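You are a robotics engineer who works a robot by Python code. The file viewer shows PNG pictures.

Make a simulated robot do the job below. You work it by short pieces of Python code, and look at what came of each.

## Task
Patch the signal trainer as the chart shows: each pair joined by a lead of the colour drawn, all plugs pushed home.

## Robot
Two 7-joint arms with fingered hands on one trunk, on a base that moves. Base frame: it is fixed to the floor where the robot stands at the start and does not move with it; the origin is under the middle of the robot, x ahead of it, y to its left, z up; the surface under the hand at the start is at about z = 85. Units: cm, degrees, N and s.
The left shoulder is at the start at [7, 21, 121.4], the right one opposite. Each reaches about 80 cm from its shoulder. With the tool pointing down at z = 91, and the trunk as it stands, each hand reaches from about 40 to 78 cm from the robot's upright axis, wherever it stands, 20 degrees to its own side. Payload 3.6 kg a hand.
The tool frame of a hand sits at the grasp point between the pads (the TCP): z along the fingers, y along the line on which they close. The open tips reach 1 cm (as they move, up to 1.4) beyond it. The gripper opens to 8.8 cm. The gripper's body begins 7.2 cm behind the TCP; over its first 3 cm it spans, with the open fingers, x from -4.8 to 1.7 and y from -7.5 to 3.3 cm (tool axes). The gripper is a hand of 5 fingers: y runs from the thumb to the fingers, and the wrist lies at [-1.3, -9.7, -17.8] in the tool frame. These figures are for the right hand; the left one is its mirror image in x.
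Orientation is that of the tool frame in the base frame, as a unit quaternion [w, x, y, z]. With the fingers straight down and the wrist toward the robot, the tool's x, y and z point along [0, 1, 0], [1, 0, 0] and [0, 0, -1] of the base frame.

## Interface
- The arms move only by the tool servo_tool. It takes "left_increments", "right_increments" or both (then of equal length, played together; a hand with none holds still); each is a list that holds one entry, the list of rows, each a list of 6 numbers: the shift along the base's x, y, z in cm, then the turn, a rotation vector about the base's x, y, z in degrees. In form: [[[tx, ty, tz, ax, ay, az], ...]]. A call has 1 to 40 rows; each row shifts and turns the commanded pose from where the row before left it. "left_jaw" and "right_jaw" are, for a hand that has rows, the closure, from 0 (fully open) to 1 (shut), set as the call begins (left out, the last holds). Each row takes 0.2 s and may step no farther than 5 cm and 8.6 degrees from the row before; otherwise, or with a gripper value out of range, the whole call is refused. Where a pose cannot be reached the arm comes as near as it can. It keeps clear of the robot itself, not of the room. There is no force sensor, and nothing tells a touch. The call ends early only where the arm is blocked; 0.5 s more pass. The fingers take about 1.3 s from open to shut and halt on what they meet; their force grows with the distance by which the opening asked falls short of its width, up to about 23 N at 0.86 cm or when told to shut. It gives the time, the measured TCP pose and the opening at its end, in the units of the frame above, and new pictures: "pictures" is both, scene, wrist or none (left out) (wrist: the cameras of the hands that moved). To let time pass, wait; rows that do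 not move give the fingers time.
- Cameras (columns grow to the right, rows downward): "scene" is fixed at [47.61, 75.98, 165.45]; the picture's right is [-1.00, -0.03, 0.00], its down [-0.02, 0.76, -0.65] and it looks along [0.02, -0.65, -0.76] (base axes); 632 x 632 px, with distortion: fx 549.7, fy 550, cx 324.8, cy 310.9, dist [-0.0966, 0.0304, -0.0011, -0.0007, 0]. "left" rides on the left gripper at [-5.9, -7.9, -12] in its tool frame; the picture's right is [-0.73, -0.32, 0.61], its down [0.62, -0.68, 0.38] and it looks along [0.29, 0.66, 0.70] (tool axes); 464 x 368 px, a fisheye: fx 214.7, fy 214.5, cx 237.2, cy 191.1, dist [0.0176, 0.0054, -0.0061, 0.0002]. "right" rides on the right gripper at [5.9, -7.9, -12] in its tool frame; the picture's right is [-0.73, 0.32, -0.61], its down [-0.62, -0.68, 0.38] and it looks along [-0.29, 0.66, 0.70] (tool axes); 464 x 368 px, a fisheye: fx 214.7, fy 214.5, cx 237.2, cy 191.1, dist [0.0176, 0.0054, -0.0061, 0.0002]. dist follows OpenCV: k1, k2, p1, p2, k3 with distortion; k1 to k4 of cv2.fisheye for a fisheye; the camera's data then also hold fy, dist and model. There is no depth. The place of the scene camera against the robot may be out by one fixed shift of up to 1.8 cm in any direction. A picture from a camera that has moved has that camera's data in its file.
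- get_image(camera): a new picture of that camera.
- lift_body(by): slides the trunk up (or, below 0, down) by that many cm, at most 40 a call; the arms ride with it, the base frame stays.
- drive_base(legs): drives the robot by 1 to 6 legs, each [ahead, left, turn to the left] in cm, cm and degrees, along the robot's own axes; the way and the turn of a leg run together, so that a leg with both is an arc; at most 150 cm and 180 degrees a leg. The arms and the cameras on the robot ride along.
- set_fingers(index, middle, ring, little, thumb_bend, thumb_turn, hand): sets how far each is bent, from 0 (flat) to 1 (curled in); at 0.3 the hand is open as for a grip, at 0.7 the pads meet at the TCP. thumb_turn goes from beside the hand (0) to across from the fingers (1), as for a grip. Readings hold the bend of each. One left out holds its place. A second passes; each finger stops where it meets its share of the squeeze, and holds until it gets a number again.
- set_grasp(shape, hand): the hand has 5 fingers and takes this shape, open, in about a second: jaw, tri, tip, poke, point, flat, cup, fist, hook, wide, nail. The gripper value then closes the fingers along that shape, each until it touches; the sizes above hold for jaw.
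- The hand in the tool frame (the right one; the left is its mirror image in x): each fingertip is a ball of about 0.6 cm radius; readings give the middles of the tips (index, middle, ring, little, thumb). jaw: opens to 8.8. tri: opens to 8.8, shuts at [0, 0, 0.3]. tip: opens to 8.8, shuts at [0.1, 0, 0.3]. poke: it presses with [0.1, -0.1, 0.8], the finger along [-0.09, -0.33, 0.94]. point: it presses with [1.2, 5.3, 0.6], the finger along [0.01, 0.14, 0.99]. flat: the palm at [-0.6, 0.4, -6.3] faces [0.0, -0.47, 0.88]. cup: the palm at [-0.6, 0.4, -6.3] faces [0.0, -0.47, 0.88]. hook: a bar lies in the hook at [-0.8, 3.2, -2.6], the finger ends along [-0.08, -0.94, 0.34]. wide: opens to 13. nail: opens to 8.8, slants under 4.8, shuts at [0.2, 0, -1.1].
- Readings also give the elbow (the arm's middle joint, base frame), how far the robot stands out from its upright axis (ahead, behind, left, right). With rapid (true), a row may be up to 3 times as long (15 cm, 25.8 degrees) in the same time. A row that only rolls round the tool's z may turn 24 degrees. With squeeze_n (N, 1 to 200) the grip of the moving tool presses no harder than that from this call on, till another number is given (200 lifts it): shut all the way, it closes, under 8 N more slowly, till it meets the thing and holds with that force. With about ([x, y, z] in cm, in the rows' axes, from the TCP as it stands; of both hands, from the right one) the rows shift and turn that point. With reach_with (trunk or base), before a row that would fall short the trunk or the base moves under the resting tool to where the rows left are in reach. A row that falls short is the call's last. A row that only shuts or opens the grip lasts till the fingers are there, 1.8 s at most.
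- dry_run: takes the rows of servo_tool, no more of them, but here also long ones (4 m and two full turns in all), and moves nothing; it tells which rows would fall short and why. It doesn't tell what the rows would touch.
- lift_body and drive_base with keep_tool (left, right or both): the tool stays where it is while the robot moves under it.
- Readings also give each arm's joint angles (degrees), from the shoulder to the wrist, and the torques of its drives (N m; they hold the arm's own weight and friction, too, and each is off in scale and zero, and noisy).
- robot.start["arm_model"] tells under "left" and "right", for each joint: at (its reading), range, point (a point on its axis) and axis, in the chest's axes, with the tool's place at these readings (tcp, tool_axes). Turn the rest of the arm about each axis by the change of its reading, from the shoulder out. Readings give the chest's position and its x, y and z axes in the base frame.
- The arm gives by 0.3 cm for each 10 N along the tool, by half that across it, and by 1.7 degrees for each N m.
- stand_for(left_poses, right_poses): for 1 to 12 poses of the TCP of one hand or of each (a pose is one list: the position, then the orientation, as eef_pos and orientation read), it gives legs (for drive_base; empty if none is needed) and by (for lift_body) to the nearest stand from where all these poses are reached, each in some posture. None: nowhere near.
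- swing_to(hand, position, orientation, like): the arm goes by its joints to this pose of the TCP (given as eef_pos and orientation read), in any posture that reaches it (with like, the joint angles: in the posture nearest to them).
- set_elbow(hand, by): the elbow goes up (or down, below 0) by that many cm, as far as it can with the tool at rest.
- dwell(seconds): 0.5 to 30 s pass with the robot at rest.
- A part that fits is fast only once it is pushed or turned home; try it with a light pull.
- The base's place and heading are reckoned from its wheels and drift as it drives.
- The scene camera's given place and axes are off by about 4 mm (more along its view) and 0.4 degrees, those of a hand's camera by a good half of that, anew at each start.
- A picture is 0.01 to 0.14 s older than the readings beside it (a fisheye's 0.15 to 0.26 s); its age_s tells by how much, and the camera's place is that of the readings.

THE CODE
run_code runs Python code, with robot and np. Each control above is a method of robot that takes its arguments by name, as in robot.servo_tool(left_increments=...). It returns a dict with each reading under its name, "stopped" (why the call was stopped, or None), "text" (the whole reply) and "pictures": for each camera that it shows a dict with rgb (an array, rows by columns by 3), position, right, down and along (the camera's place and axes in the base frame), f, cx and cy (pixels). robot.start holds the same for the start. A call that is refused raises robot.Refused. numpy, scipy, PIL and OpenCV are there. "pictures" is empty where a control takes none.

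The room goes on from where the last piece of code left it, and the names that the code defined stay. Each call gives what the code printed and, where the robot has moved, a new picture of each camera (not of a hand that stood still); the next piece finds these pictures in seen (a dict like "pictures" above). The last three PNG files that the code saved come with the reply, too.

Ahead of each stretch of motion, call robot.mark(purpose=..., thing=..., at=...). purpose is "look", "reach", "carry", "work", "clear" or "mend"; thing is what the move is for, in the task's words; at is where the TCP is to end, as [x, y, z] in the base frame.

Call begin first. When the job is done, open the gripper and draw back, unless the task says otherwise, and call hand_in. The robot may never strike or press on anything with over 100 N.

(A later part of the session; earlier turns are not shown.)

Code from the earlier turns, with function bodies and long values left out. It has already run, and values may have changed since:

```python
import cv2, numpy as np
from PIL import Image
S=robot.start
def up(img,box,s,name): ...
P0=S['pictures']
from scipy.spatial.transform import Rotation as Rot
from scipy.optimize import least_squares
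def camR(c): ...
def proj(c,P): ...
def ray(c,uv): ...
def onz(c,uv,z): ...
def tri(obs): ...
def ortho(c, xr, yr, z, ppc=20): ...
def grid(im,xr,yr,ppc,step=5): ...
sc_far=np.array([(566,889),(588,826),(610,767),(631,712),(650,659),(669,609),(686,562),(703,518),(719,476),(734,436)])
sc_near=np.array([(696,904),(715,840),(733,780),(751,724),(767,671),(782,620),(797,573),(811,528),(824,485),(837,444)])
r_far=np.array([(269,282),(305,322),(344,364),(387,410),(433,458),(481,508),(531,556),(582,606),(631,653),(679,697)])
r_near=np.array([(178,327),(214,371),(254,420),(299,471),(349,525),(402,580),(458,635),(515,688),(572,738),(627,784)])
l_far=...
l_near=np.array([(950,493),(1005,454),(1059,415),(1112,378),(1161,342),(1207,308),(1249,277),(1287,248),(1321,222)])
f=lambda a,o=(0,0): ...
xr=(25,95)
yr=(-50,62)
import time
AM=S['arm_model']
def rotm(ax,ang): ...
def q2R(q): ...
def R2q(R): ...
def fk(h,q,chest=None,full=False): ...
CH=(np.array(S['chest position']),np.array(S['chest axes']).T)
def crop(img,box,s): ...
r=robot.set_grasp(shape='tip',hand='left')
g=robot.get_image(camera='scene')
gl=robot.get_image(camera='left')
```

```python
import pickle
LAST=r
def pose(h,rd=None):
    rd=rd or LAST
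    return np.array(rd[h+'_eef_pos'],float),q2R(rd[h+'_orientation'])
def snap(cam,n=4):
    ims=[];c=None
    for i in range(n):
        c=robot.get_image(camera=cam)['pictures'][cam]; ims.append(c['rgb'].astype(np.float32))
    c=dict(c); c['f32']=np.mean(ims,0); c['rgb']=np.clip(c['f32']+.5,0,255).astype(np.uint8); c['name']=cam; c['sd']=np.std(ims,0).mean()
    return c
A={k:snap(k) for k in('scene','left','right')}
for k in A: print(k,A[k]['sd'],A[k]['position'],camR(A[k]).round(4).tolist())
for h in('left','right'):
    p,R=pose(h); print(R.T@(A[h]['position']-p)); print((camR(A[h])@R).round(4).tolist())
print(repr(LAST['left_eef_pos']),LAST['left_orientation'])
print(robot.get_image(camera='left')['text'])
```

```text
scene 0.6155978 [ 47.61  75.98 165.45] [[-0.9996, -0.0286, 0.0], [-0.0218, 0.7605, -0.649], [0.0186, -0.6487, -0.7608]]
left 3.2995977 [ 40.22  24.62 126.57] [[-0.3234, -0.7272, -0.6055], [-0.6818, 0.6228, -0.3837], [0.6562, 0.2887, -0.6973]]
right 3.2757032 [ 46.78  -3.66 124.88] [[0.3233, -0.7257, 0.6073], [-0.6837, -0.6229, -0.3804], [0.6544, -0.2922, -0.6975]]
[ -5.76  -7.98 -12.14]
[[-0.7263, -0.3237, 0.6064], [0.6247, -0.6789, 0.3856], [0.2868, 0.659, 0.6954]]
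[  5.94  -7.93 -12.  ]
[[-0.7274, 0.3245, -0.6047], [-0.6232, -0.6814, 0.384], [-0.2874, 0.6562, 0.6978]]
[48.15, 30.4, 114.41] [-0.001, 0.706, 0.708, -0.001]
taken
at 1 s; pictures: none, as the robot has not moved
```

```python
PAN=np.array([66.5,1.0,91.0,np.radians(-7.0),4.5,7.5])  # cx,cy,z,yaw,pitch,gap
def sock(row,i,pan=None):
    p=PAN if pan is None else pan
    u=(row-0.5)*p[5]; v=(4.5-i)*p[4]; c,s=np.cos(p[3]),np.sin(p[3])
    return np.array([p[0]+c*u-s*v,p[1]+s*u+c*v,p[2]])
COR={k:np.zeros(6) for k in('scene','left','right')}  # shift in cam axes (cm), rotvec in cam axes (rad)
INTR={k:np.zeros(3) for k in('scene','left','right')}
def cc(c,cor=None,intr=None):
    x=COR[c['name']] if cor is None else cor
    k=INTR[c['name']] if intr is None else intr
    R=camR(c); d=dict(c); d['position']=c['position']+R.T@x[:3]
    u,_,vt=np.linalg.svd(R);R=u@vt
    R2=Rot.from_rotvec(x[3:]).as_matrix().T@R
    d['right'],d['down'],d['along']=R2
    d['f']=c['f']*(1+k[0]);d['fy']=c['fy']*(1+k[0]);d['cx']=c['cx']+k[1];d['cy']=c['cy']+k[2]
    return d
def samp(c,P):
    sh=P.shape[:-1]; uv=proj(c,P.reshape(-1,3)).astype(np.float32)
    im=c.get('f32'); im=c['rgb'].astype(np.float32) if im is None else im
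    return cv2.remap(im,uv[:,0].reshape(sh),uv[:,1].reshape(sh),cv2.INTER_CUBIC)
def findsock(c,row,i,rad=1.15,it=3):
    """centre of the coloured disc, by edge fit in the panel plane; returns pixel, rms, radius"""
    p=sock(row,i); ch=2 if 2<=i<=5 else (0 if i>=6 else 1)
    ang=np.linspace(0,2*np.pi,48,endpoint=False); dirs=np.c_[np.cos(ang),np.sin(ang),0*ang]
    uv=proj(c,p)[0]
    H,W=c['rgb'].shape[:2]
    if not(8<uv[0]<W-8 and 8<uv[1]<H-8): return None
    if c['model']=='fisheye' and np.hypot(uv[0]-c['cx'],uv[1]-c['cy'])>222: return None
    # coarse
    g=np.arange(-2,2.01,0.1);X,Y=np.meshgrid(g,g)
    im=samp(c,np.stack([p[0]+X,p[1]+Y,0*X+p[2]],-1))[...,ch]
    k=np.arange(-1.5,1.51,0.1);KX,KY=np.meshgrid(k,k);KR=np.hypot(KX,KY)
    K=((KR<rad)*-1.0/np.sum(KR<rad)+((KR>=rad)&(KR<1.55))/np.sum((KR>=rad)&(KR<1.55))).astype(np.float32)
    s=cv2.filter2D(im,-1,K,borderType=cv2.BORDER_REPLICATE); s[np.hypot(X,Y)>1.3]=-1e9
    j=np.unravel_index(s.argmax(),s.shape); p=p+[X[j],Y[j],0]
    if s.max()<15: return None
    for t in range(it):
        rr=np.linspace(rad-0.42,rad+0.42,29)
        v=samp(c,p+dirs[:,None,:]*rr[None,:,None])[...,ch]
        lo=np.median(v[:,:2]);hi=np.median(v[:,-2:])
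        if hi-lo<25: return None
        w=np.clip((v-lo)/(hi-lo),0,1)
        ok=(np.abs(v[:,0]-lo)<.25*(hi-lo))&(np.abs(v[:,-1]-hi)<.2*(hi-lo))
        e=rr[-1]-(w.sum(1)-.5*w[:,0]-.5*w[:,-1])*(rr[1]-rr[0])
        if ok.sum()<26: return None
        M=np.c_[dirs[:,:2],np.ones(48),np.cos(2*ang),np.sin(2*ang)]
        for q in range(3):
            x=np.linalg.lstsq(M[ok],e[ok],rcond=None)[0]; res=e-M@x
            ok=ok&(np.abs(res)<max(2.5*res[ok].std(),0.02))
        p=p+[x[0],x[1],0]
    return proj(c,p)[0],res[ok].std(),x[2],ok.sum(),p
OBS=[]
def addobs(c,skip=(),verbose=False):
    d=cc(c);o=[]
    for row in(0,1):
        for i in range(10):
            if (row,i) in skip: continue
            f_=findsock(d,row,i)
            if f_ is None: continue
            if verbose: print(c['name'],row,i,f_[0],round(f_[1],3),round(f_[2],2),f_[3],f_[4]-sock(row,i))
            if f_[1]<0.04 and f_[3]>=33 and 1.0<f_[2]<1.35:o.append((row,i,f_[0]))
    return dict(cam={k:v for k,v in c.items() if k not in('rgb','f32')},o=o)
for k in A: OBS.append(addobs(A[k],verbose=(k!='left')))
print([len(o['o']) for o in OBS])
```

```text
scene 0 0 [231.59 351.07] 0.007 1.15 46 [-0.41  0.26  0.  ]
scene 0 1 [238.01 329.8 ] 0.009 1.16 47 [-0.36  0.14  0.  ]
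scene 0 2 [244.13 309.84] 0.005 1.15 44 [-0.31  0.04  0.  ]
scene 0 3 [249.86 291.01] 0.006 1.16 40 [-0.25 -0.07  0.  ]
scene 0 4 [255.28 273.25] 0.007 1.15 48 [-0.2  -0.18  0.  ]
scene 0 5 [260.47 256.37] 0.008 1.15 42 [-0.15 -0.31  0.  ]
scene 0 6 [265.33 240.62] 0.01 1.15 42 [-0.09 -0.4   0.  ]
scene 0 7 [269.9  225.59] 0.015 1.15 44 [-0.03 -0.52  0.  ]
scene 0 8 [274.33 211.31] 0.019 1.15 48 [ 0.02 -0.66  0.  ]
scene 0 9 [278.55 197.84] 0.019 1.16 46 [ 0.07 -0.77  0.  ]
scene 1 0 [188.24 345.95] 0.007 1.16 47 [-0.31  0.34  0.  ]
scene 1 1 [195.93 325.03] 0.01 1.16 46 [-0.26  0.22  0.  ]
scene 1 2 [203.2  305.37] 0.007 1.16 47 [-0.21  0.12  0.  ]
scene 1 3 [210.02 286.88] 0.009 1.17 47 [-0.15  0.02  0.  ]
scene 1 4 [216.54 269.32] 0.01 1.16 47 [-0.1  -0.11  0.  ]
scene 1 5 [222.72 252.76] 0.008 1.16 48 [-0.04 -0.23  0.  ]
scene 1 6 [228.51 237.11] 0.01 1.15 46 [ 0.02 -0.35  0.  ]
scene 1 7 [234.09 222.33] 0.012 1.16 45 [ 0.07 -0.46  0.  ]
scene 1 8 [239.43 208.29] 0.012 1.17 43 [ 0.12 -0.58  0.  ]
scene 1 9 [244.43 194.99] 0.011 1.16 44 [ 0.18 -0.69  0.  ]
right 0 0 [ 59.09 108.63] 0.009 1.13 46 [-0.07 -0.47  0.  ]
right 0 1 [ 70.91 123.52] 0.012 1.15 45 [-0.01 -0.43  0.  ]
right 0 2 [ 84.3  139.63] 0.005 1.15 42 [ 0.05 -0.38  0.  ]
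right 0 3 [ 99.28 156.73] 0.006 1.15 41 [ 0.11 -0.32  0.  ]
right 0 4 [115.82 174.71] 0.007 1.15 46 [ 0.16 -0.27  0.  ]
right 0 5 [133.59 193.09] 0.007 1.15 42 [ 0.22 -0.23  0.  ]
right 0 6 [152.17 211.37] 0.008 1.15 39 [ 0.27 -0.16  0.  ]
right 0 7 [171.23 229.14] 0.01 1.16 42 [ 0.32 -0.11  0.  ]
right 0 8 [190.15 245.84] 0.012 1.15 45 [ 0.39 -0.06  0.  ]
right 0 9 [208.39 261.25] 0.014 1.14 35 [0.45 0.01 0.  ]
right 1 0 [89.29 93.41] 0.01 1.13 45 [-0.21 -0.35  0.  ]
right 1 1 [101.22 106.78] 0.01 1.13 45 [-0.15 -0.31  0.  ]
right 1 2 [114.31 121.05] 0.007 1.15 45 [-0.08 -0.25  0.  ]
right 1 3 [128.56 136.31] 0.006 1.15 44 [-0.02 -0.2   0.  ]
right 1 4 [143.83 152.35] 0.013 1.15 47 [ 0.02 -0.15  0.  ]
right 1 5 [159.93 168.86] 0.005 1.15 43 [ 0.06 -0.1   0.  ]
right 1 6 [176.53 185.33] 0.018 1.15 45 [ 0.13 -0.04  0.  ]
right 1 7 [193.38 201.59] 0.012 1.15 44 [0.2  0.01 0.  ]
right 1 8 [209.91 217.36] 0.019 1.15 41 [0.24 0.06 0.  ]
right 1 9 [225.81 232.19] 0.012 1.13 41 [0.28 0.13 0.  ]
[20, 17, 20]
at 1 s; pictures: none, as the robot has not moved
```

```python
def BA(obs=None,free_pitch=False,verbose=True,psig=0.03,rsig=0.001):
    global PAN
    obs=OBS if obs is None else obs
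    names=['scene','left','right']; n=len(obs)
    def unpack(x):
        pan=x[:6]; cor={k:x[6+6*j:12+6*j] for j,k in enumerate(names)}; return pan,cor,x[24:].reshape(n,6)
    def res(x,parts=False):
        pan,cor,per=unpack(x); R=[]
        for o,e in zip(obs,per):
            c=cc(o['cam'],cor[o['cam']['name']]+e)
            P=np.array([sock(a,b,pan) for a,b,_ in o['o']]); U=np.array([u for _,_,u in o['o']])
            R.append(((proj(c,P)-U)/0.08).ravel())
        if parts: return R
        R.append(cor['scene']/np.r_[[1.0]*3,[0.007]*3])
        for k in('left','right'): R.append(cor[k]/np.r_[[0.2]*3,[0.004]*3])
        for o,e in zip(obs,per): R.append(e/np.r_[[psig]*3,[rsig]*3]*(30 if o['cam']['name']=='scene' else 1))
        s=0.1 if free_pitch else 0.001
        R.append([(pan[4]-4.5)/s,(pan[5]-7.5)/s])
        return np.concatenate(R)
    x0=np.r_[PAN,COR['scene'],COR['left'],COR['right'],np.zeros(6*n)]
    sol=least_squares(res,x0,x_scale='jac',loss='soft_l1',f_scale=2)
    pan,cor,per=unpack(sol.x); cov=np.linalg.inv(sol.jac.T@sol.jac); sd=np.sqrt(np.diag(cov))
    if verbose:
        print('pan',pan[:3],np.degrees(pan[3]).round(3),pan[4:].round(3),'sd',sd[:3].round(3))
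        for j,k in enumerate(names): print(k,cor[k][:3],np.degrees(cor[k][3:]),'sd',sd[6+6*j:9+6*j])
        print('rms px',[round(r_.std()*0.08,2) for r_ in res(sol.x,True)])
    return pan,cor,per
BA(free_pitch=True)
pan,cor,per=BA()
PAN=pan.copy();COR.update({k:v.copy() for k,v in cor.items()})
print(camR(A['scene']).T@COR['scene'][:3])
```

```text
pan [66.94  0.91 90.38] -6.334 [4.57 7.55] sd [0.28 0.19 0.34]
scene [-0.9   0.04  0.88] [-0.21  0.14  0.02] sd [0.28 0.28 0.53]
left [0.14 0.06 0.33] [-0.27  0.02 -0.07] sd [0.17 0.17 0.21]
right [ 0.16 -0.04 -0.42] [-0.11  0.01 -0.06] sd [0.18 0.16 0.23]
rms px [np.float64(0.03), np.float64(0.03), np.float64(0.04)]
pan [66.81  1.04 91.08] -6.409 [4.5 7.5] sd [0.19 0.18 0.2 ]
scene [-0.6  -0.95  1.22] [-0.53 -0.05  0.11] sd [0.27 0.19 0.22]
left [ 0.29 -0.1   0.22] [-0.04 -0.26 -0.15] sd [0.19 0.16 0.2 ]
right [-0.06 -0.15 -0.61] [0.12 0.37 0.08] sd [0.15 0.17 0.22]
rms px [np.float64(0.06), np.float64(0.04), np.float64(0.07)]
[ 0.64 -1.5  -0.31]
at 1 s; pictures: none, as the robot has not moved
```

```python
pan,cor,per=BA(free_pitch=True,verbose=False)
PAN=pan.copy();COR.update({k:v.copy() for k,v in cor.items()})
def ik(h,P,R,q0,chest=None,n=60,margin=3):
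    rg=np.array(AM[h]['range']);lo=rg[:,0]+margin;hi=rg[:,1]-margin;q=np.clip(np.array(q0,float),lo,hi)
    for t in range(n):
        p,r_,pts,axs=fk(h,q,chest,True)
        e=np.r_[P-p,20*Rot.from_matrix(R@r_.T).as_rotvec()]
        if np.linalg.norm(e)<0.02: break
        J=np.vstack([np.cross(axs,p-pts).T,20*axs.T]); act=np.ones(7,bool)
        for k in range(3):
            Jk=J*act; dq=np.degrees(Jk.T@np.linalg.solve(Jk@Jk.T+1.0*np.eye(6),e))
            bad=((q<=lo+1e-6)&(dq<0))|((q>=hi-1e-6)&(dq>0))
            if not bad.any():break
            act&=~bad
        m=np.abs(dq).max(); q=np.clip(q+dq*min(1,20/max(m,1e-9)),lo,hi)
    return q,np.linalg.norm(e)
Z=np.array([0,0,1.])
def nrm(v): v=np.array(v,float);return v/np.linalg.norm(v)
def sx(h): return 1 if h=='right' else -1
def graspR(h,d,up,a):
    """tool orientation with plug axis d = (s cos a,0,sin a) in tool; 'up' is normal to d, on the side where the hand is"""
    a=np.radians(a); d=nrm(d); up=nrm(up-d*(up@d))
    z=np.sin(a)*d-np.cos(a)*up; x=sx(h)*(np.cos(a)*d+np.sin(a)*up)
    return np.c_[x,np.cross(z,x),z]
def hd(deg): return np.array([np.cos(np.radians(deg)),np.sin(np.radians(deg)),0])
SEED={'right':[[40,45,-40,90,30,-30,30],[105,37,-92,107,69,-70,72],[0,90,0,90,0,0,0],[60,20,-30,60,0,0,0]],'left':[[40,45,-40,90,30,-30,30],[-17,117,25,120,88,-55,49],[0,90,0,90,0,0,0],[60,20,-30,60,0,0,0]]}
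def reach(h,P,R,chest=None):
    best=(None,9e9)
    for s in SEED[h]:
        q,e=ik(h,np.array(P,float),R,s,chest)
        if e<best[1]:best=(q,e)
        if e<0.05:break
    return best
t0=time.time()
for dz in(0,-10):
  ch=(CH[0]+[0,0,dz],CH[1])
  for ang in(90,45,0,135):
    print('R pick pin dir',ang,'dz',dz,' y=',list(range(40,-41,-10)))
    for x in(80,70,60,50,40):
        print(x,''.join('  X' if reach('right',[x,y,86],graspR('right',hd(ang),Z,35),ch)[1]<0.05 else '  .' for y in range(40,-41,-10)))
print(time.time()-t0)
```

```text
R pick pin dir 90 dz 0  y= [40, 30, 20, 10, 0, -10, -20, -30, -40]
80   .  .  .  .  .  .  .  .  .
70   .  .  .  .  X  X  X  .  .
60   .  .  X  X  X  X  X  X  X
50   .  X  X  X  X  X  X  X  X
40   .  X  X  X  X  X  X  X  X
R pick pin dir 45 dz 0  y= [40, 30, 20, 10, 0, -10, -20, -30, -40]
80   .  .  .  .  .  .  .  .  .
70   .  .  .  .  X  X  X  X  X
60   .  .  .  X  X  X  X  X  X
50   .  .  .  X  X  X  X  X  X
40   .  .  .  X  X  X  X  X  X
R pick pin dir 0 dz 0  y= [40, 30, 20, 10, 0, -10, -20, -30, -40]
80   .  .  .  .  .  .  .  .  .
70   .  .  .  .  .  X  X  X  X
60   .  .  .  .  .  .  X  X  X
50   .  .  .  .  .  .  X  X  X
40   .  .  .  .  .  .  X  X  X
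R pick pin dir 135 dz 0  y= [40, 30, 20, 10, 0, -10, -20, -30, -40]
80   .  .  .  .  .  .  .  .  .
70   .  .  .  .  .  .  .  .  .
60   .  .  .  .  X  X  X  .  .
50   .  .  X  X  X  X  X  X  .
40   .  X  X  X  X  X  X  X  X
R pick pin dir 90 dz -10  y= [40, 30, 20, 10, 0, -10, -20, -30, -40]
80   .  .  .  .  .  .  .  .  .
70   .  .  .  X  X  X  X  X  .
60   .  .  X  X  X  X  X  X  X
50   .  X  X  X  X  X  X  X  X
40   .  X  X  X  X  X  X  X  X
R pick pin dir 45 dz -10  y= [40, 30, 20, 10, 0, -10, -20, -30, -40]
80   .  .  .  .  .  .  X  .  .
70   .  .  .  X  X  X  X  X  X
60   .  .  .  X  X  X  X  X  X
50   .  .  .  .  .  X  X  X  X
40   .  .  .  .  .  .  .  .  X
R pick pin dir 0 dz -10  y= [40, 30, 20, 10, 0, -10, -20, -30, -40]
80   .  .  .  .  .  .  .  .  .
70   .  .  .  .  .  X  X  X  X
60   .  .  .  .  .  .  .  X  X
50   .  .  .  .  .  .  .  .  X
40   .  .  .  .  .  .  .  .  .
R pick pin dir 135 dz -10  y= [40, 30, 20, 10, 0, -10, -20, -30, -40]
80   .  .  .  .  .  .  .  .  .
70   .  .  .  .  .  .  .  .  .
60   .  .  .  X  X  X  X  .  .
50   .  X  X  X  X  X  X  X  .
40   .  X  X  X  X  X  X  X  X
80.6655261516571
at 1 s; pictures: none, as the robot has not moved
```

```python
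def totool(h,P,rd=None):
    p,R=pose(h,rd); return (np.array(P)-p)@R
def toworld(h,P,rd=None):
    p,R=pose(h,rd); return p+np.array(P)@R.T
def onplane(c,uv,p0,n):
    v=ray(c,uv); t=((p0-c['position'])@n)/(v@n); return c['position']+v*t[:,None]
sc=cc(A['scene']); p,R=pose('left')
print((proj(sc,toworld('left',LAST['left_fingertips']))-[270,190]+.5)*6)
for nm,uv,x in(('lMCP',(318,535),3.9),('lPIP',(335,665),3.8),('lDIP',(420,648),3.6),('ltip',(462,588),2.94),('rMCP',(275,485),2.5),('rPIP',(290,640),2.4),('mPIP',(255,595),1.0),('iPIP',(220,520),0.1),('iDIP',(198,590),0.3),('itip',(175,625),-.1),('thIP',(632,590),0.5),('thtip',(662,635),0)):
    u=(np.array(uv)+.5)/6-.5+[270,190]
    print(nm,totool('left',onplane(sc,u,toworld('left',[x,0,0]),R[:,0])[0]))
# right hand from the index side
p,R=pose('right')
print((proj(sc,toworld('right',LAST['right_fingertips']))-[210,0]+.5)*4)
for nm,uv,x in(('iMCP',(305,390),1.3),('iPIP',(282,470),1.2),('iDIP',(266,508),1.0),('itip',(260,527),.5),('thCMC',(425,372),0.8),('thMCP',(455,438),0.6),('thIP',(478,492),0.5),('thtip',(492,522),0)):
    u=(np.array(uv)+.5)/4-.5+[210,0]
    print(nm,totool('right',onplane(sc,u,toworld('right',[x,0,0]),R[:,0])[0]))
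def topan(P): 
    c,s=np.cos(PAN[3]),np.sin(PAN[3]); d=np.array(P)-PAN[:3]; return np.stack([c*d[...,0]+s*d[...,1],-s*d[...,0]+c*d[...,1],d[...,2]],-1)
for uv in((467,943),(762,978),(908,414),(688,398)):
    P=onz(sc,f(np.array(uv),(0,50)),PAN[2])[0];print('corner',P,topan(P))
cl,cr=cc(A['left']),cc(A['right'])
print('chart BL',tri([(sc,f(np.array([357,851]),(0,50))),(cr,f(np.array([398,215]))),(cl,f(np.array([830,332])))]))
print('chart BR',tri([(sc,f(np.array([572,404]),(0,50))),(cl,f(np.array([1176,93])))]))
print('chart TR',tri([(sc,f(np.array([304,38]),(0,50))),(cr,f(np.array([1058,337])))]))
print('red plug',tri([(cr,f(np.array([197,575]))),(cl,f(np.array([1186,496])))]))
print('blue plug',tri([(cr,f(np.array([131,646]))),(cl,f(np.array([1245,559])))]))
print('black plug',tri([(cr,f(np.array([40,674]))),(cl,f(np.array([1259,655])))]))
```

```text
[[164.96 637.28]
 [423.52 551.82]
 [447.44 574.38]
 [448.01 590.81]
 [651.8  642.35]]
lMCP [ 3.9   1.64 -7.11]
lPIP [ 3.8   1.34 -3.45]
lDIP [ 3.6  -0.26 -3.75]
ltip [ 2.94 -1.03 -4.72]
rMCP [ 2.5   2.47 -6.95]
rPIP [ 2.4   2.25 -2.57]
mPIP [ 1.    2.99 -2.31]
iPIP [ 0.1   3.69 -3.5 ]
iDIP [ 0.3   4.17 -1.67]
itip [-0.1   4.71 -0.17]
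thIP [ 0.5  -4.49 -2.11]
thtip [-0.   -5.25 -0.23]
[[257.27 526.12]
 [255.41 512.3 ]
 [260.01 488.32]
 [265.03 442.67]
 [486.89 525.22]]
iMCP [ 1.3   2.37 -6.73]
iPIP [ 1.2   3.54 -3.  ]
iDIP [ 1.    4.36 -1.06]
itip [0.5  4.75 0.18]
thCMC [ 0.8  -2.53 -7.32]
thMCP [ 0.6  -3.74 -4.26]
thIP [ 0.5  -4.72 -1.67]
thtip [ 0.   -5.32  0.08]
corner [77.78 24.8  90.38] [ 8.13 24.95  0.  ]
corner [61.22 26.55 90.38] [-8.51 24.85  0.  ]
corner [ 55.98 -22.82  90.38] [ -8.27 -24.79   0.  ]
corner [ 72.44 -24.39  90.38] [  8.26 -24.53   0.  ]
chart BL (array([85.01, 19.69, 91.89]), [array([-0.3, -0.4]), array([-0.2,  0.2]), array([-0.1,  0.1])])
chart BR (array([ 80.29, -21.34,  92.04]), [array([-0. , -0.1]), array([-0. ,  0.1])])
chart TR (array([ 92.82, -22.89, 118.85]), [array([-0. , -0.1]), array([-0.1,  0. ])])
red plug (array([56.13,  9.38, 86.28]), [array([-0.2,  0.4]), array([-0.4, -0.3])])
blue plug (array([50.31,  9.57, 86.26]), [array([-0.1,  0.2]), array([-0.2, -0.1])])
black plug (array([45.32, 12.94, 86.11]), [array([ 0. , -0.1]), array([0.1, 0. ])])
at 1 s; pictures: none, as the robot has not moved
```

```python
ATILT=40
def pickR(h,ang,roll=0,a=None):
    R=graspR(h,hd(ang),Z,ATILT if a is None else a)
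    # roll>0 leans the hand towards the thumb side
    up=np.cos(np.radians(roll))*Z-np.sin(np.radians(roll))*R[:,1]
    return graspR(h,hd(ang),up,ATILT if a is None else a)
def insR(h,lean,a=None):  # lean: heading (deg) of the side where the hand is
    return graspR(h,-Z,hd(lean),ATILT if a is None else a)
def chest_at(x,y,hdg=0,dz=0):
    Rz=rotm(Z,np.radians(hdg)); return (np.array([x,y,121.43+dz])+Rz@[0.6,0,0],Rz@CH[1])
print(pickR('right',90),insR('right',180))
tests=[('right',[61.5,47,86],pickR('right',85)),('right',sock(1,0)+[0,0,2],insR('right',180)),('right',sock(1,0)+[0,0,2],insR('right',200)),('right',sock(1,1)+[0,0,2],insR('right',210)),
('left',[56,9.4,86],pickR('left',-97,10)),('left',sock(0,0)+[0,0,2],insR('left',175)),('left',[45.3,13,86],pickR('left',-97)),('right',[49.3,51,86],pickR('right',85))]
for st in((4,27,0,0),(4,27,0,-8),(4,24,0,-8)):
    print(st)
    for h,P,R in tests:
        q,e=reach(h,P,R,chest_at(*st)); print(h,np.round(P,1),round(e,2),q.round(0),fk(h,q,chest_at(*st),True)[2][3])
```

```text
[[ 0.    1.    0.  ]
 [ 0.77 -0.    0.64]
 [ 0.64  0.   -0.77]] [[-0.64  0.    0.77]
 [ 0.    1.   -0.  ]
 [-0.77  0.   -0.64]]
(4, 27, 0, 0)
right [61.5 47.  86. ] 0.01 [ 34. -14. -43.  62.   3. -45.  68.] [29.5  15.37 98.47]
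right [73.  20.9 92.4] 0.0 [  88.   25. -121.   72.   62.   -1.  -26.] [ 40.16  -4.62 119.12]
right [73.  20.9 92.4] 0.0 [  93.   17. -138.   56.   31.   32.    7.] [ 41.22  -1.36 120.59]
right [72.5 16.4 92.4] 0.0 [  88.   20. -134.   45.   17.   50.   10.] [ 40.67  -2.87 118.39]
left [56.   9.4 86. ] 0.0 [ 26.  -2. -49.  82.  10. -40.  57.] [26.24 44.77 94.7 ]
left [65.5 21.8 92.4] 0.0 [ 72.  22. -95.  85.  37. -23. -20.] [ 39.24  56.98 112.16]
left [45.3 13.  86. ] 0.0 [ 14.   7. -52. 106.   9. -57.  64.] [20.62 49.67 92.14]
right [49.3 51.  86. ] 0.0 [ 18. -15. -53.  82. -13. -55.  78.] [21.82 15.92 94.28]
(4, 27, 0, -8)
right [61.5 47.  86. ] 0.01 [ 39. -13. -44.  73.   7. -58.  69.] [31.39 14.7  91.81]
right [73.  20.9 92.4] 0.01 [  89.   31. -105.   79.   83.  -16.  -52.] [ 39.01  -7.52 112.41]
right [73.  20.9 92.4] 0.0 [ 106.   18. -144.   65.   35.   32.   12.] [ 40.54  -1.92 119.2 ]
right [72.5 16.4 92.4] 0.01 [ 102.   22. -141.   55.   23.   49.   14.] [ 40.24  -3.99 117.11]
left [56.   9.4 86. ] 0.0 [ 31.  -1. -49.  92.  12. -54.  60.] [28.66 45.15 88.16]
left [65.5 21.8 92.4] 0.0 [ 79.  25. -90.  92.  49. -31. -27.] [ 39.78  58.19 107.75]
left [45.3 13.  86. ] 0.01 [ 22.   7. -52. 116.  12. -71.  69.] [24.48 49.32 85.64]
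right [49.3 51.  86. ] 0.0 [ 24. -15. -54.  92.  -9. -70.  78.] [24.68 16.25 87.7 ]
(4, 24, 0, -8)
right [61.5 47.  86. ] 0.0 [ 41. -18. -44.  66.   4. -56.  71.] [31.54 14.17 93.14]
right [73.  20.9 92.4] 0.01 [  87.   27. -102.   77.   75.  -18.  -45.] [ 39.77  -8.7  111.42]
right [73.  20.9 92.4] 0.01 [ 105.   14. -144.   64.   37.   30.   12.] [ 40.99  -2.95 119.22]
right [72.5 16.4 92.4] 0.01 [ 102.   19. -142.   56.   25.   47.   14.] [ 40.72  -5.34 117.41]
left [56.   9.4 86. ] 0.0 [ 30.   4. -48.  97.  15. -54.  59.] [28.34 44.75 87.79]
left [65.5 21.8 92.4] 0.0 [ 80.  30. -92.  94.  51. -29. -29.] [ 38.9   57.62 108.35]
left [45.3 13.  86. ] 0.0 [ 21.  12. -50. 120.  15. -71.  68.] [24.04 49.11 85.71]
right [49.3 51.  86. ] 0.0 [ 25. -20. -55.  85. -11. -68.  80.] [24.87 15.61 88.88]
at 1 s; pictures: none, as the robot has not moved
```

```python
from scipy.spatial.transform import Slerp
from scipy.interpolate import PchipInterpolator
def mkpath(p0,R0,wps,v=3.6,w=7.5,ease=True,nmin=1,n=None):
    """smooth path through waypoints [(p,R),...]; returns poses per row"""
    Ps=[np.array(p0,float)]+[np.array(a,float) for a,b in wps]; Rs=[R0]
    for a,b in wps: Rs.append(Rs[-1] if b is None else b)
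    seg=[max(np.linalg.norm(Ps[i+1]-Ps[i])/v,np.degrees(Rot.from_matrix(Rs[i+1]@Rs[i].T).magnitude())/w,1e-3) for i in range(len(wps))]
    T=np.r_[0,np.cumsum(seg)]
    fp=PchipInterpolator(T,np.array(Ps)) if len(T)>2 else (lambda t:Ps[0]+(Ps[1]-Ps[0])*(np.atleast_1d(t)/T[1])[:,None])
    fr=Slerp(T,Rot.from_matrix(np.array(Rs)))
    N=n or max(nmin,int(np.ceil(T[-1]+(1.5 if ease and T[-1]>0.8 else 0))))
    while True:
        wt=np.ones(N)
        if ease and N>=3:
            k=np.arange(N); wt=np.minimum(1,np.minimum((k+1)/2.2,(N-k)/2.6))
        t=np.clip(np.cumsum(wt)/wt.sum()*T[-1],0,T[-1]); P=fp(t); RR=fr(t).as_matrix()
        rows=torows(p0,R0,list(zip(P,RR)))
        if np.linalg.norm(rows[:,:3],axis=1).max()<4.9 and np.linalg.norm(rows[:,3:],axis=1).max()<8.5: return list(zip(P,RR))
        N+=1
def torows(p0,R0,poses):
    rows=[];p=np.array(p0,float);R=R0
    for P,RR in poses:
        rows.append(np.r_[P-p,np.degrees(Rot.from_matrix(RR@R.T).as_rotvec())]);p=P;R=RR
    return np.array(rows)
p,R=pose('right')
pp=mkpath(p,R,[([57.5,20,92],pickR('right',85)),([57.5,20,86],None)])
t0=time.time()
d=robot.dry_run(right_increments=[torows(p,R,pp).tolist()]); print(d,time.time()-t0)
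```

```text
{'stopped': None, 'text': 'every row is in reach\nright fingertips at the last pose, as now bent (base frame): [[62.3, 20.1, 86.2], [62.3, 19.1, 85.2], [62.2, 17.9, 84.6], [61.8, 15.9, 84.9], [52.4, 20.5, 85.9]]', 'every row is in reach': '', 'right fingertips at the last pose, as now bent (base frame)': [[62.3, 20.1, 86.2], [62.3, 19.1, 85.2], [62.2, 17.9, 84.6], [61.8, 15.9, 84.9], [52.4, 20.5, 85.9]], 'pictures': {}} 0.16323137283325195
at 1 s; pictures: scene
```

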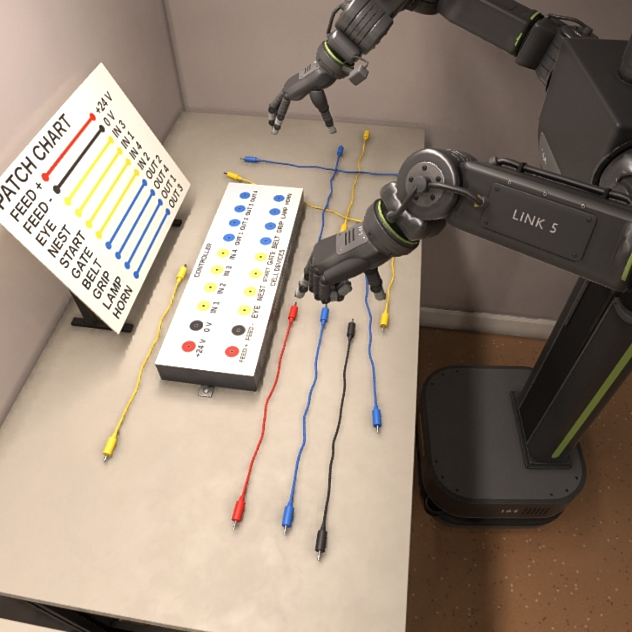

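```python
robot.mark(purpose="reach",thing="red lead's left plug",at=[61.5,47,86])
LAST=robot.set_grasp(shape='tip',hand='right')
LAST=robot.drive_base(legs=[[3.5,27,0]])
def brief(r=None):
    r=r or LAST
    print('t',r['time_s'],'stopped',r['stopped'],'base',r['robot x, y, heading'],'chest z',r['chest position'][2])
    for h in('left','right'): print(h,r[h+'_eef_pos'],'open',r[h+'_opening'],'q',r[h+'_joint angles'],'elbow',r[h+'_elbow'])
brief()
B={k:snap(k) for k in('scene','left','right')}
print(B['scene']['position'])
Image.fromarray(np.hstack([B['left']['rgb'],B['right']['rgb']])).save('a.png')
```

```text
t 4.6 stopped None base [3.2, 27.05, 0.2] chest z 121.33
left [51.39, 57.17, 114.31] open 8.79 q [-16.9, 116.9, 25.4, 120.8, 87.9, -55.2, 49.4] elbow [16.91, 74.92, 135.0]
right [57.95, 17.4, 112.76] open 8.8 q [105.8, 37.2, -92.2, 107.4, 69.1, -81.0, 72.3] elbow [35.43, -10.38, 128.23]
[ 47.61  75.98 165.45]
at 5 s; pictures: scene, right, left, a.png
```

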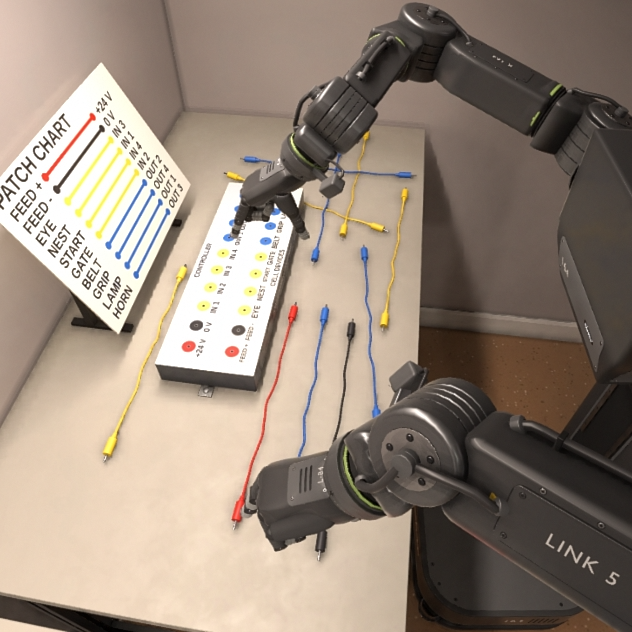

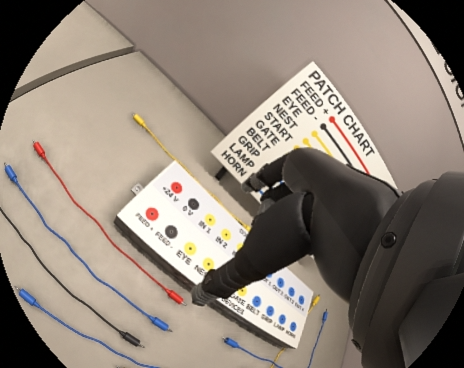

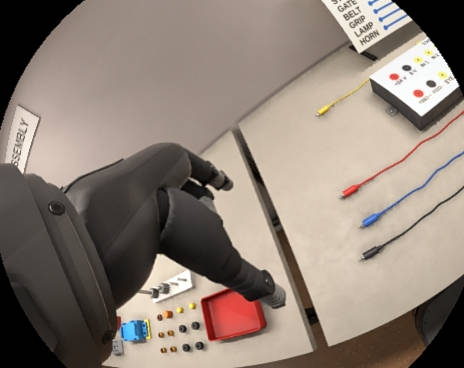

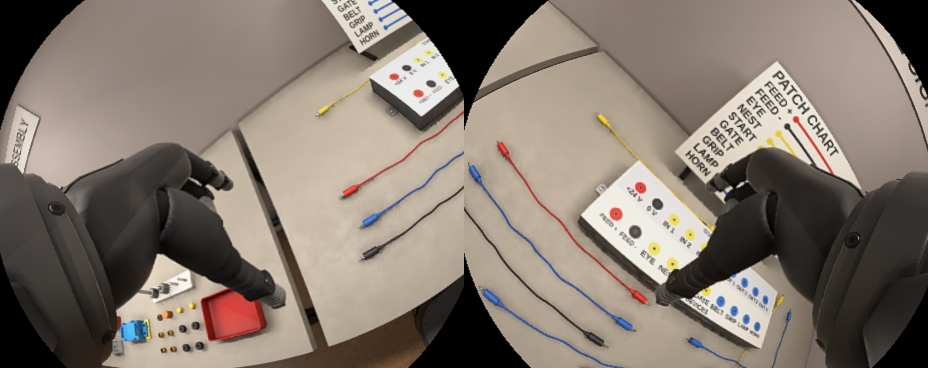

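```python
EP=[np.zeros(3),np.zeros(3)]; CUR=1   # world = shift + rotation about PIV of the reported frame
PIV=np.array([66.,1,0])
for o in OBS:o['cam']['ep']=0
for k in A:A[k]['ep']=0
for k in B:B[k]['ep']=1
def epT(e):
    R=rotm(Z,e[2]); return R,PIV-R@PIV+[e[0],e[1],0]
_snap=snap
def snap(cam,n=4):
    c=_snap(cam,n if cam!='scene' else 2); c['ep']=CUR; return c
_cc=cc
def cc(c,cor=None,ep=None,intr=None):
    if cor is None: cor=COR[c['name']]+c.get('own',0)
    d=_cc(c,cor,intr)
    if c['name']!='scene':
        R,t=epT(EP[c['ep']] if ep is None else ep)
        d['position']=R@d['position']+t
        for k in('right','down','along'): d[k]=R@d[k]
    return d
def pose(h,rd=None):
    rd=rd or LAST; R,t=epT(EP[CUR])
    return R@np.array(rd[h+'_eef_pos'],float)+t,R@q2R(rd[h+'_orientation'])
def BA(obs=None,verbose=True,psig=0.03,rsig=0.001,apply=True):
    global PAN
    obs=OBS if obs is None else obs
    names=['scene','left','right']; n=len(obs); ne=len(EP)-1
    def unpack(x):
        return x[:6],{k:x[6+6*j:12+6*j] for j,k in enumerate(names)},[np.zeros(3)]+list(x[24:24+3*ne].reshape(ne,3)),x[24+3*ne:].reshape(n,6)
    RI=[np.array([(a,b) for a,b,_ in o['o']]) for o in obs]; UU=[np.array([u for _,_,u in o['o']]) for o in obs]
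    def res(x,parts=False):
        pan,cor,ep,per=unpack(x); R=[]
        SK=np.array([[sock(a,b,pan) for b in range(10)] for a in(0,1)])
        for o,e,ri,U in zip(obs,per,RI,UU):
            c=cc(o['cam'],cor[o['cam']['name']]+e,ep[o['cam']['ep']])
            R.append(((proj(c,SK[ri[:,0],ri[:,1]])-U)/0.07).ravel())
        if parts: return R
        R.append(cor['scene']/np.r_[[1.0]*3,[0.007]*3])
        for k in('left','right'): R.append(cor[k]/np.r_[[0.2]*3,[0.004]*3])
        for o,e in zip(obs,per): R.append(e/np.r_[[psig]*3,[rsig]*3]*(30 if o['cam']['name']=='scene' else 1))
        for a,b in zip(ep[:-1],ep[1:]): R.append((b-a)/[.7,.7,.007])
        R.append([(pan[4]-4.5)/.2,(pan[5]-7.5)/.2])
        return np.concatenate(R)
    x0=np.r_[PAN,COR['scene'],COR['left'],COR['right'],np.ravel(EP[1:]),np.concatenate([o.get('per',np.zeros(6)) for o in obs])]
    sol=least_squares(res,x0,x_scale='jac',loss='soft_l1',f_scale=2,max_nfev=25)
    pan,cor,ep,per=unpack(sol.x); sd=np.sqrt(np.diag(np.linalg.inv(sol.jac.T@sol.jac)))
    if verbose:
        print('pan',pan[:3],np.degrees(pan[3]).round(3),pan[4:].round(3).tolist(),'sd',sd[:3])
        for j,k in enumerate(names): print(k,cor[k][:3],np.degrees(cor[k][3:]),'sd',sd[6+6*j:9+6*j])
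        print('ep',[np.r_[e[:2],np.degrees(e[2])].round(2).tolist() for e in ep[1:]])
        print('rms px',[float(round(r_.std()*0.07,2)) for r_ in res(sol.x,True)])
        print('per',np.abs(per[:,:3]).max(1),np.degrees(np.abs(per[:,3:]).max(1)))
    if apply:
        PAN=pan.copy();COR.update({k:v.copy() for k,v in cor.items()});EP[:]=[e.copy() for e in ep]
        for o,e in zip(obs,per):o['per']=e.copy()
for k in('left','right'):
    o=addobs(B[k]);print(k,[(a,b) for a,b,_ in o['o']]);OBS.append(o)
BA()
PL=dict(rb=0.72,Lb=2.9,rp=0.2,Lp=1.4)
def contour(c,F,d,pl=None,parts='sfbpt'):
    pl=pl or PL; C=c['position']; out=[]
    u=C-F; u=u-d*(u@d); dist=np.linalg.norm(u); u=u/dist; w=np.cross(d,u)
    def side(r,ss,tag):
        for sg in(1,-1):
            n=(r/dist)*u+sg*np.sqrt(1-(r/dist)**2)*w
            for s in ss: out.append((F+s*d+r*n,n,d,tag))
    if 's' in parts: side(pl['rb'],np.linspace(-pl['Lb']+.25,-.25,12),'s')
    for tag,s,sg in(('f',0,1),('b',-pl['Lb'],-1)):
        if tag not in parts: continue
        facing=((C-F-s*d)@d)*sg>0
        for t in np.radians([-68,-58,-48,-38,38,48,58,68] if tag=='f' else [-68,-58,-48,48,58,68]):
            n=np.cos(t)*(-u if facing else u)+np.sin(t)*w
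            out.append((F+s*d+pl['rb']*n,sg*d+0.3*n,np.cross(d,n),tag))
    if 'p' in parts:
        cs=((C-F)@d)/np.linalg.norm(C-F); s0=0.2+abs(cs)/np.sqrt(1-cs*cs)*pl['rb']
        if s0<pl['Lp']-.3: side(pl['rp'],np.linspace(s0,pl['Lp']-.25,5),'p')
    if 't' in parts:
        v=nrm(C-F); e=nrm(d-v*(d@v))
        for t in np.radians([-25,0,25]):
            n=np.cos(t)*e+np.sin(t)*w; out.append((F+(pl['Lp']-pl['rp'])*d+pl['rp']*n,n,np.cross(v,n),'t'))
    X=np.array([o[0] for o in out]);N=np.array([o[1] for o in out]);T=np.array([o[2] for o in out])
    uv=proj(c,X); t=proj(c,X+.01*T)-uv; t/=np.linalg.norm(t,axis=1)[:,None]; n=np.c_[-t[:,1],t[:,0]]
    n*=np.sign(((proj(c,X+.01*N)-uv)*n).sum(1))[:,None]
    return X,uv,n,np.array([o[3] for o in out])
def view(c,P,half=3.5,size=420,plug=None,marks=(),mask=None):
    """zoom on 3D point P, upright (world z up), with plug overlay"""
    C=c['position'];a=nrm(P-C);D=np.linalg.norm(P-C)
    r_=np.cross(a,Z if abs(a[2])<.9 else np.array([1.,0,0]));r_=nrm(r_);dn=np.cross(a,r_)
    g=(np.arange(size)-(size-1)/2)*2*half/size;X,Y=np.meshgrid(g,g)
    im=np.clip(samp(c,P+X[...,None]*r_+Y[...,None]*dn),0,255).astype(np.uint8).copy()
    def to(Q):
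        q=np.atleast_2d(Q)-C;q=q*(D/(q@a))[:,None];return np.c_[q@r_,q@dn]*size/2/half+(size-1)/2
    if plug is not None:
        Xc=contour(c,*plug)[0]
        for j,q in enumerate(to(Xc)): cv2.circle(im,tuple(int(round(t*16)) for t in q),20,(0,255,0) if mask is None or mask[j] else (255,0,255),-1,cv2.LINE_AA,4)
    for m in marks:
        q=to(m)[0];cv2.drawMarker(im,(int(round(q[0])),int(round(q[1]))),(0,255,255),cv2.MARKER_CROSS,9,1)
    return im
def show(ims,name='a.png',cols=3):
    while len(ims)%cols and len(ims)>cols: ims=ims+[0*ims[0]]
    Image.fromarray(np.vstack([np.hstack(ims[i:i+cols]) for i in range(0,len(ims),cols)])).save(name)
cams=[cc(A['scene']),cc(B['left']),cc(B['right'])]
p_,e_=tri([(cams[0],(238.5,511)),(cams[1],(351,190.5)),(cams[2],(39.5,150))]);print(p_,e_)
show([view(c,p_,plug=(p_+1.45*hd(83),hd(83))) for c in cams])
```

```text
left [(0, 0), (0, 1), (1, 0), (1, 1), (1, 2)]
right [(0, 0), (0, 1), (0, 2), (0, 3), (0, 6), (0, 7), (0, 8), (0, 9), (1, 0), (1, 1), (1, 2), (1, 3), (1, 7), (1, 8), (1, 9)]
pan [67.05  0.89 90.41] -6.344 [4.574, 7.572] sd [0.28 0.19 0.36]
scene [-0.91 -0.09  0.63] [-0.28  0.1   0.04] sd [0.28 0.28 0.57]
left [0.1  0.05 0.33] [-0.21 -0.06 -0.11] sd [0.16 0.17 0.21]
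right [ 0.14 -0.   -0.38] [-0.05  0.1  -0.03] sd [0.18 0.16 0.23]
ep [[0.24, 0.49, 0.17]]
rms px [0.03, 0.03, 0.04, 0.02, 0.06]
per [0.   0.01 0.06 0.01 0.04] [0.   0.02 0.04 0.03 0.05]
[61.84 47.06 85.87] [array([-0.1, -1.1]), array([-0.9,  0.5]), array([-0.1,  0.5])]
at 5 s; pictures: a.png
```

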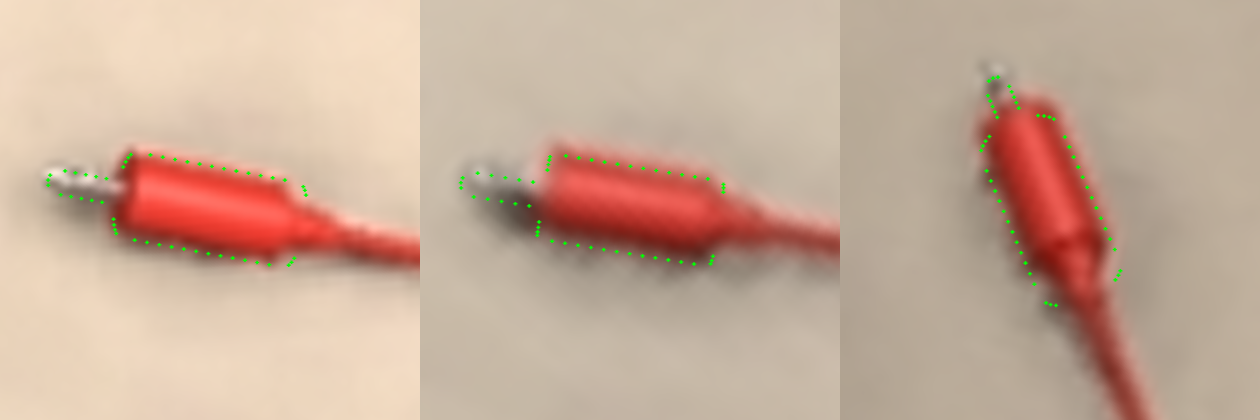

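```python
def chroma(v,col):
    R,G,B_=v[...,0],v[...,1],v[...,2]
    return {'red':R-(G+B_)/2,'yellow':(R+G)/2-B_,'blue':B_-(R+G)/2,'black':-(R+G+B_)/3}[col]
def edges(c,F,d,col,rng=0.45,parts='sfb',pl=None,thr=6):
    X,uv,n,tag=contour(c,F,d,pl,parts)
    ppc=c['f']/np.linalg.norm(F-c['position']); k=max(rng*ppc,1.6)
    s=np.arange(-k-1,k+1.01,0.25); t=np.c_[-n[:,1],n[:,0]]
    im=c['f32'] if 'f32' in c else c['rgb'].astype(np.float32)
    v=0
    for o in(-.5,.5):
        q=(uv[:,None,:]+o*t[:,None,:]+n[:,None,:]*s[None,:,None]).astype(np.float32)
        v=v+cv2.remap(im,q[...,0],q[...,1],cv2.INTER_CUBIC)/2
    ch=chroma(v,col); g=(ch[:,:-6]-ch[:,6:])/1.5; sm=s[3:-3]
    isp=(tag=='p')|(tag=='t')
    g[isp]=np.linalg.norm(v[isp,:-6]-v[isp,6:],axis=2)/1.5
    j=(g*np.exp(-.5*(sm/(1.2*k))**2)).argmax(1); off=np.zeros(len(j));gm=np.zeros(len(j))
    for i,jj in enumerate(j):
        while 0<jj<len(sm)-1 and max(g[i,jj-1],g[i,jj+1])>g[i,jj]: jj+=1 if g[i,jj+1]>g[i,jj-1] else -1
        if 0<jj<len(sm)-1:
            a,b,e=g[i,jj-1:jj+2]; off[i]=sm[jj]+.25*(a-e)/(2*(a-2*b+e)-1e-9); gm[i]=b
    return uv+n*off[:,None],n,gm>thr,tag,gm
def fitplug(cams,F,d,col,flat=True,z=None,free=(),prior=None,parts='sfb',masks=None,rngs=(0.6,0.35,0.2),verbose=True):
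    F=np.array(F,float);d=nrm(d);pl=dict(PL)
    if z is not None:F[2]=z
    for rng in rngs:
        E=[]
        for j,c in enumerate(cams):
            pt=parts[j] if isinstance(parts,list) else parts
            e=list(edges(c,F,d,col,rng,pt,pl))
            if masks is not None: e[2]&=masks(c,contour(c,F,d,pl,pt)[0])
            E.append(e+[pt])
        e1=nrm(np.cross(d,Z if abs(d[2])<.8 else [1,0,0]));e2=np.cross(d,e1)
        def un(x):
            p2=dict(pl)
            for k,key in enumerate(free):p2[key]=pl[key]+x[5+k]
            return F+x[:3],nrm(d+x[3]*e1+x[4]*e2),p2,x[5+len(free):]
        def res(x,parts_=False):
            F2,d2,p2,bias=un(x);R=[]
            for c,e,b in zip(cams,E,bias):
                uv=contour(c,F2,d2,p2,e[5])[1]
                if len(uv)!=len(e[0]): uv=contour(c,F2,d,p2,e[5])[1]
                if len(uv)!=len(e[0]): uv=e[0]
                R.append((((uv-e[0])*e[1]).sum(1)+b)[e[2]]/0.3)
            if parts_:return R
            R.append(bias/0.15); R.append(x/ 3)
            if flat:R.append([d2[2]/0.003])
            if z is not None:R.append([(F2[2]-z)/0.003])
            if prior is not None:R.append(prior(F2,d2))
            return np.concatenate(R)
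        sol=least_squares(res,np.zeros(5+len(free)+len(cams)),loss='cauchy' if rng<0.5 else 'soft_l1',diff_step=None,max_nfev=20)
        rr=res(sol.x,True);F,d,pl,bias=un(sol.x)
    sd=np.sqrt(np.diag(np.linalg.inv(sol.jac.T@sol.jac)))
    if verbose: print('F',F,'d',d.round(3).tolist(),'hdg %.1f'%np.degrees(np.arctan2(d[1],d[0])),{k:round(pl[k],2) for k in free},'n',[len(r_) for r_ in rr],'med px',[round(float(np.median(np.abs(r_))*.3),2) if len(r_) else None for r_ in rr],'sd',sd[:3],np.degrees(sd[3:5]))
    return F,d
for c in cams: fitplug([c],p_+1.45*hd(83),hd(83),'red',z=85.9,free=('Lb','rb'))
F,d=fitplug(cams,p_+1.45*hd(83),hd(83),'red',free=('Lb','rb'))
CMD={}
def move(**kw):
    """kw: left/right = list of world poses; jaws; extra args"""
    global LAST
    a={}; Rz=epT(EP[CUR])[0]; n=max(len(kw[h]) for h in('left','right') if h in kw); dry=kw.pop('dry',False)
    ends={}
    for h in('left','right'):
        if h in kw:
            ps=list(kw.pop(h)); ps+= [ps[-1]]*(n-len(ps)); p,R=cur(h); rows=torows(p,R,ps)
            rows=np.c_[rows[:,:3]@Rz,rows[:,3:]@Rz]; a[h+'_increments']=[rows.tolist()]; ends[h]=ps[-1]
    if dry:
        t=robot.dry_run(**a)['text']; print('dry:',n,'rows;',t.split('\n')[0] if t.startswith('every') else t); return t.startswith('every')
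    LAST=robot.servo_tool(**a,**kw)
    for h in ends:
        p,R=pose(h); e=p-ends[h][0]; er=np.degrees(Rot.from_matrix(R@ends[h][1].T).as_rotvec())
        print(h,'n',n,'at',p,'err',e,er,'open',LAST[h+'_opening'],'elbow',LAST[h+'_elbow'],'stopped',LAST['stopped'])
        CMD[h]=ends[h] if LAST['stopped'] is None else None
    return LAST
def cur(h): return CMD[h] if CMD.get(h) is not None else pose(h)
def path(h,wps,**k): return mkpath(*cur(h),wps,**k)
GRIP=1.8
TIP=np.array([0.05,0,0.6])
def tcp_for(h,G,R): return G-R@(TIP*[sx(h),1,1])
Rg=pickR('right',np.degrees(np.arctan2(d[1],d[0])))
Pg=tcp_for('right',F-GRIP*d,Rg)
pp=path('right',[(Pg+[0,-4,10],Rg),(Pg+[0,0,3.5],Rg)])
if move(right=pp,dry=True):
    robot.mark(purpose="reach",thing="red lead's left plug",at=Pg.tolist())
    move(right=pp,right_jaw=0.62); print(LAST['right_fingertips']); brief()
```

```text
F [62.09 48.41 85.9 ] d [0.138, 0.99, 0.0] hdg 82.1 {'Lb': np.float64(2.55), 'rb': np.float64(0.63)} n [38] med px [0.12] sd [0.03 0.02 0.  ] [1.06 0.17]
F [62.24 48.48 85.9 ] d [0.155, 0.988, 0.0] hdg 81.1 {'Lb': np.float64(2.78), 'rb': np.float64(0.62)} n [38] med px [0.07] sd [0.04 0.04 0.  ] [1.29 0.17]
F [62.17 48.78 85.9 ] d [0.139, 0.99, -0.0] hdg 82.0 {'Lb': np.float64(2.65), 'rb': np.float64(0.62)} n [38] med px [0.08] sd [0.03 0.04 0.  ] [1.19 0.17]
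F [62.05 48.53 86.27] d [0.144, 0.99, 0.0] hdg 81.7 {'Lb': np.float64(2.65), 'rb': np.float64(0.62)} n [38, 38, 38] med px [0.12, 0.08, 0.09] sd [0.02 0.02 0.04] [0.66 0.17]
dry: 12 rows; every row is in reach
right n 12 at [61.56 46.27 90.5 ] err [-0.17 -0.06  0.3 ] [ 0.31 -0.05  0.01] open 3.22 elbow [39.2, 8.47, 110.54] stopped None
[[0.04, 2.24, 0.27], [-0.73, -0.26, -4.02], [-2.1, -0.6, -4.58], [-3.19, -0.67, -5.17], [0.01, -2.37, 0.29]]
t 8.2 stopped None base [3.2, 27.05, 0.2] chest z 121.19
left [51.42, 57.45, 114.39] open 8.79 q [-16.8, 117.0, 25.5, 120.8, 88.1, -55.3, 49.4] elbow [17.3, 74.69, 135.16]
right [61.45, 45.79, 90.5] open 3.22 q [70.4, 0.7, -97.3, 71.2, 24.3, -44.3, 122.3] elbow [39.2, 8.47, 110.54]
at 8 s; pictures: scene, right
```

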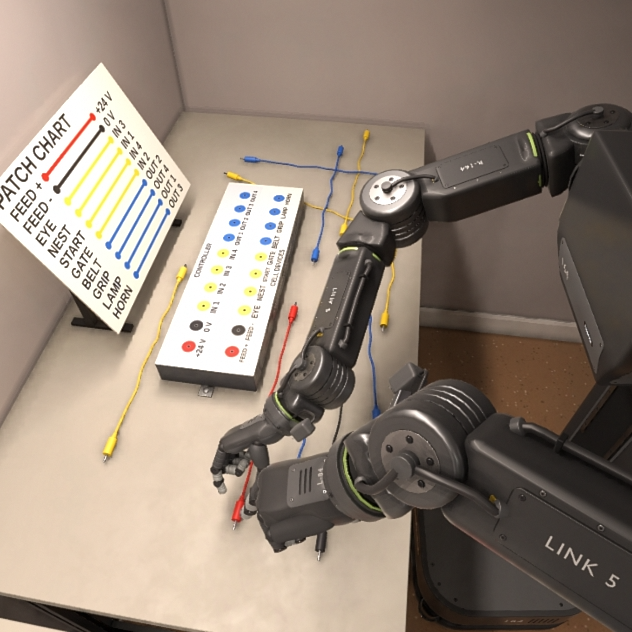

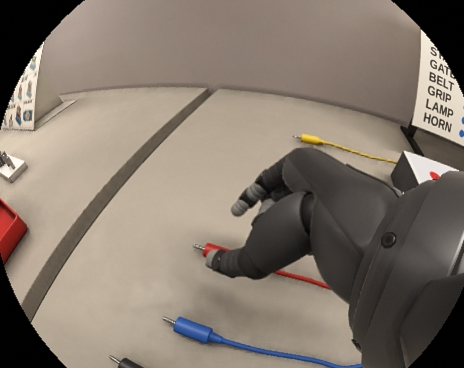

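```python
C={k:snap(k,6) for k in('scene','left','right')}
PL.update(rb=0.63,Lb=2.65)
cr_=cc(C['right']);cl_=cc(C['left'])
pb,e_=tri([(cc(A['scene']),(288,515)),(cl_,(372,219)),(cr_,(193,330))]);print(pb,e_)
cb=[cc(A['scene']),cl_,cc(B['right']),cr_]
Fb,db=fitplug(cb,pb+1.3*hd(84),hd(84),'blue',free=('Lb','rb'))
fitplug([cl_,cr_],Fb,db,'blue',free=('Lb','rb'))
fitplug([cc(B['right']),cr_],Fb,db,'blue',free=('Lb','rb'))
fitplug([cr_],Fb,db,'blue',z=Fb[2],free=('Lb','rb','Lp','rp'),parts='sfbpt')
show([view(cr_,Fb-db,plug=(Fb,db)),view(cr_,F-d,plug=(F,d)),view(cl_,F-d+[0,0,2],half=7,plug=(F,d),marks=toworld('right',LAST['right_fingertips']))])
```

```text
[54.46 47.59 86.29] [array([ 0.5, -0.9]), array([-1.1,  0.6]), array([1.4, 0.2])]
F [54.76 49.13 86.19] d [0.119, 0.993, 0.0] hdg 83.1 {'Lb': np.float64(2.67), 'rb': np.float64(0.63)} n [38, 38, 38, 38] med px [0.16, 0.13, 0.1, 1.33] sd [0.02 0.01 0.03] [0.63 0.17]
F [54.55 48.9  86.85] d [0.109, 0.994, -0.0] hdg 83.8 {'Lb': np.float64(2.55), 'rb': np.float64(0.63)} n [30, 38] med px [0.11, 0.1] sd [0.02 0.03 0.07] [0.52 0.17]
F [54.62 49.09 86.18] d [0.115, 0.993, -0.0] hdg 83.4 {'Lb': np.float64(2.66), 'rb': np.float64(0.65)} n [38, 38] med px [0.53, 0.1] sd [0.02 0.04 0.11] [0.69 0.17]
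F [54.6  49.09 86.19] d [0.105, 0.995, -0.0] hdg 84.0 {'Lb': np.float64(2.66), 'rb': np.float64(0.66), 'Lp': np.float64(0.45), 'rp': np.float64(1.37)} n [41] med px [0.11] sd [0.01 0.01 0.  ] [0.54 0.17]
at 8 s; pictures: a.png
```

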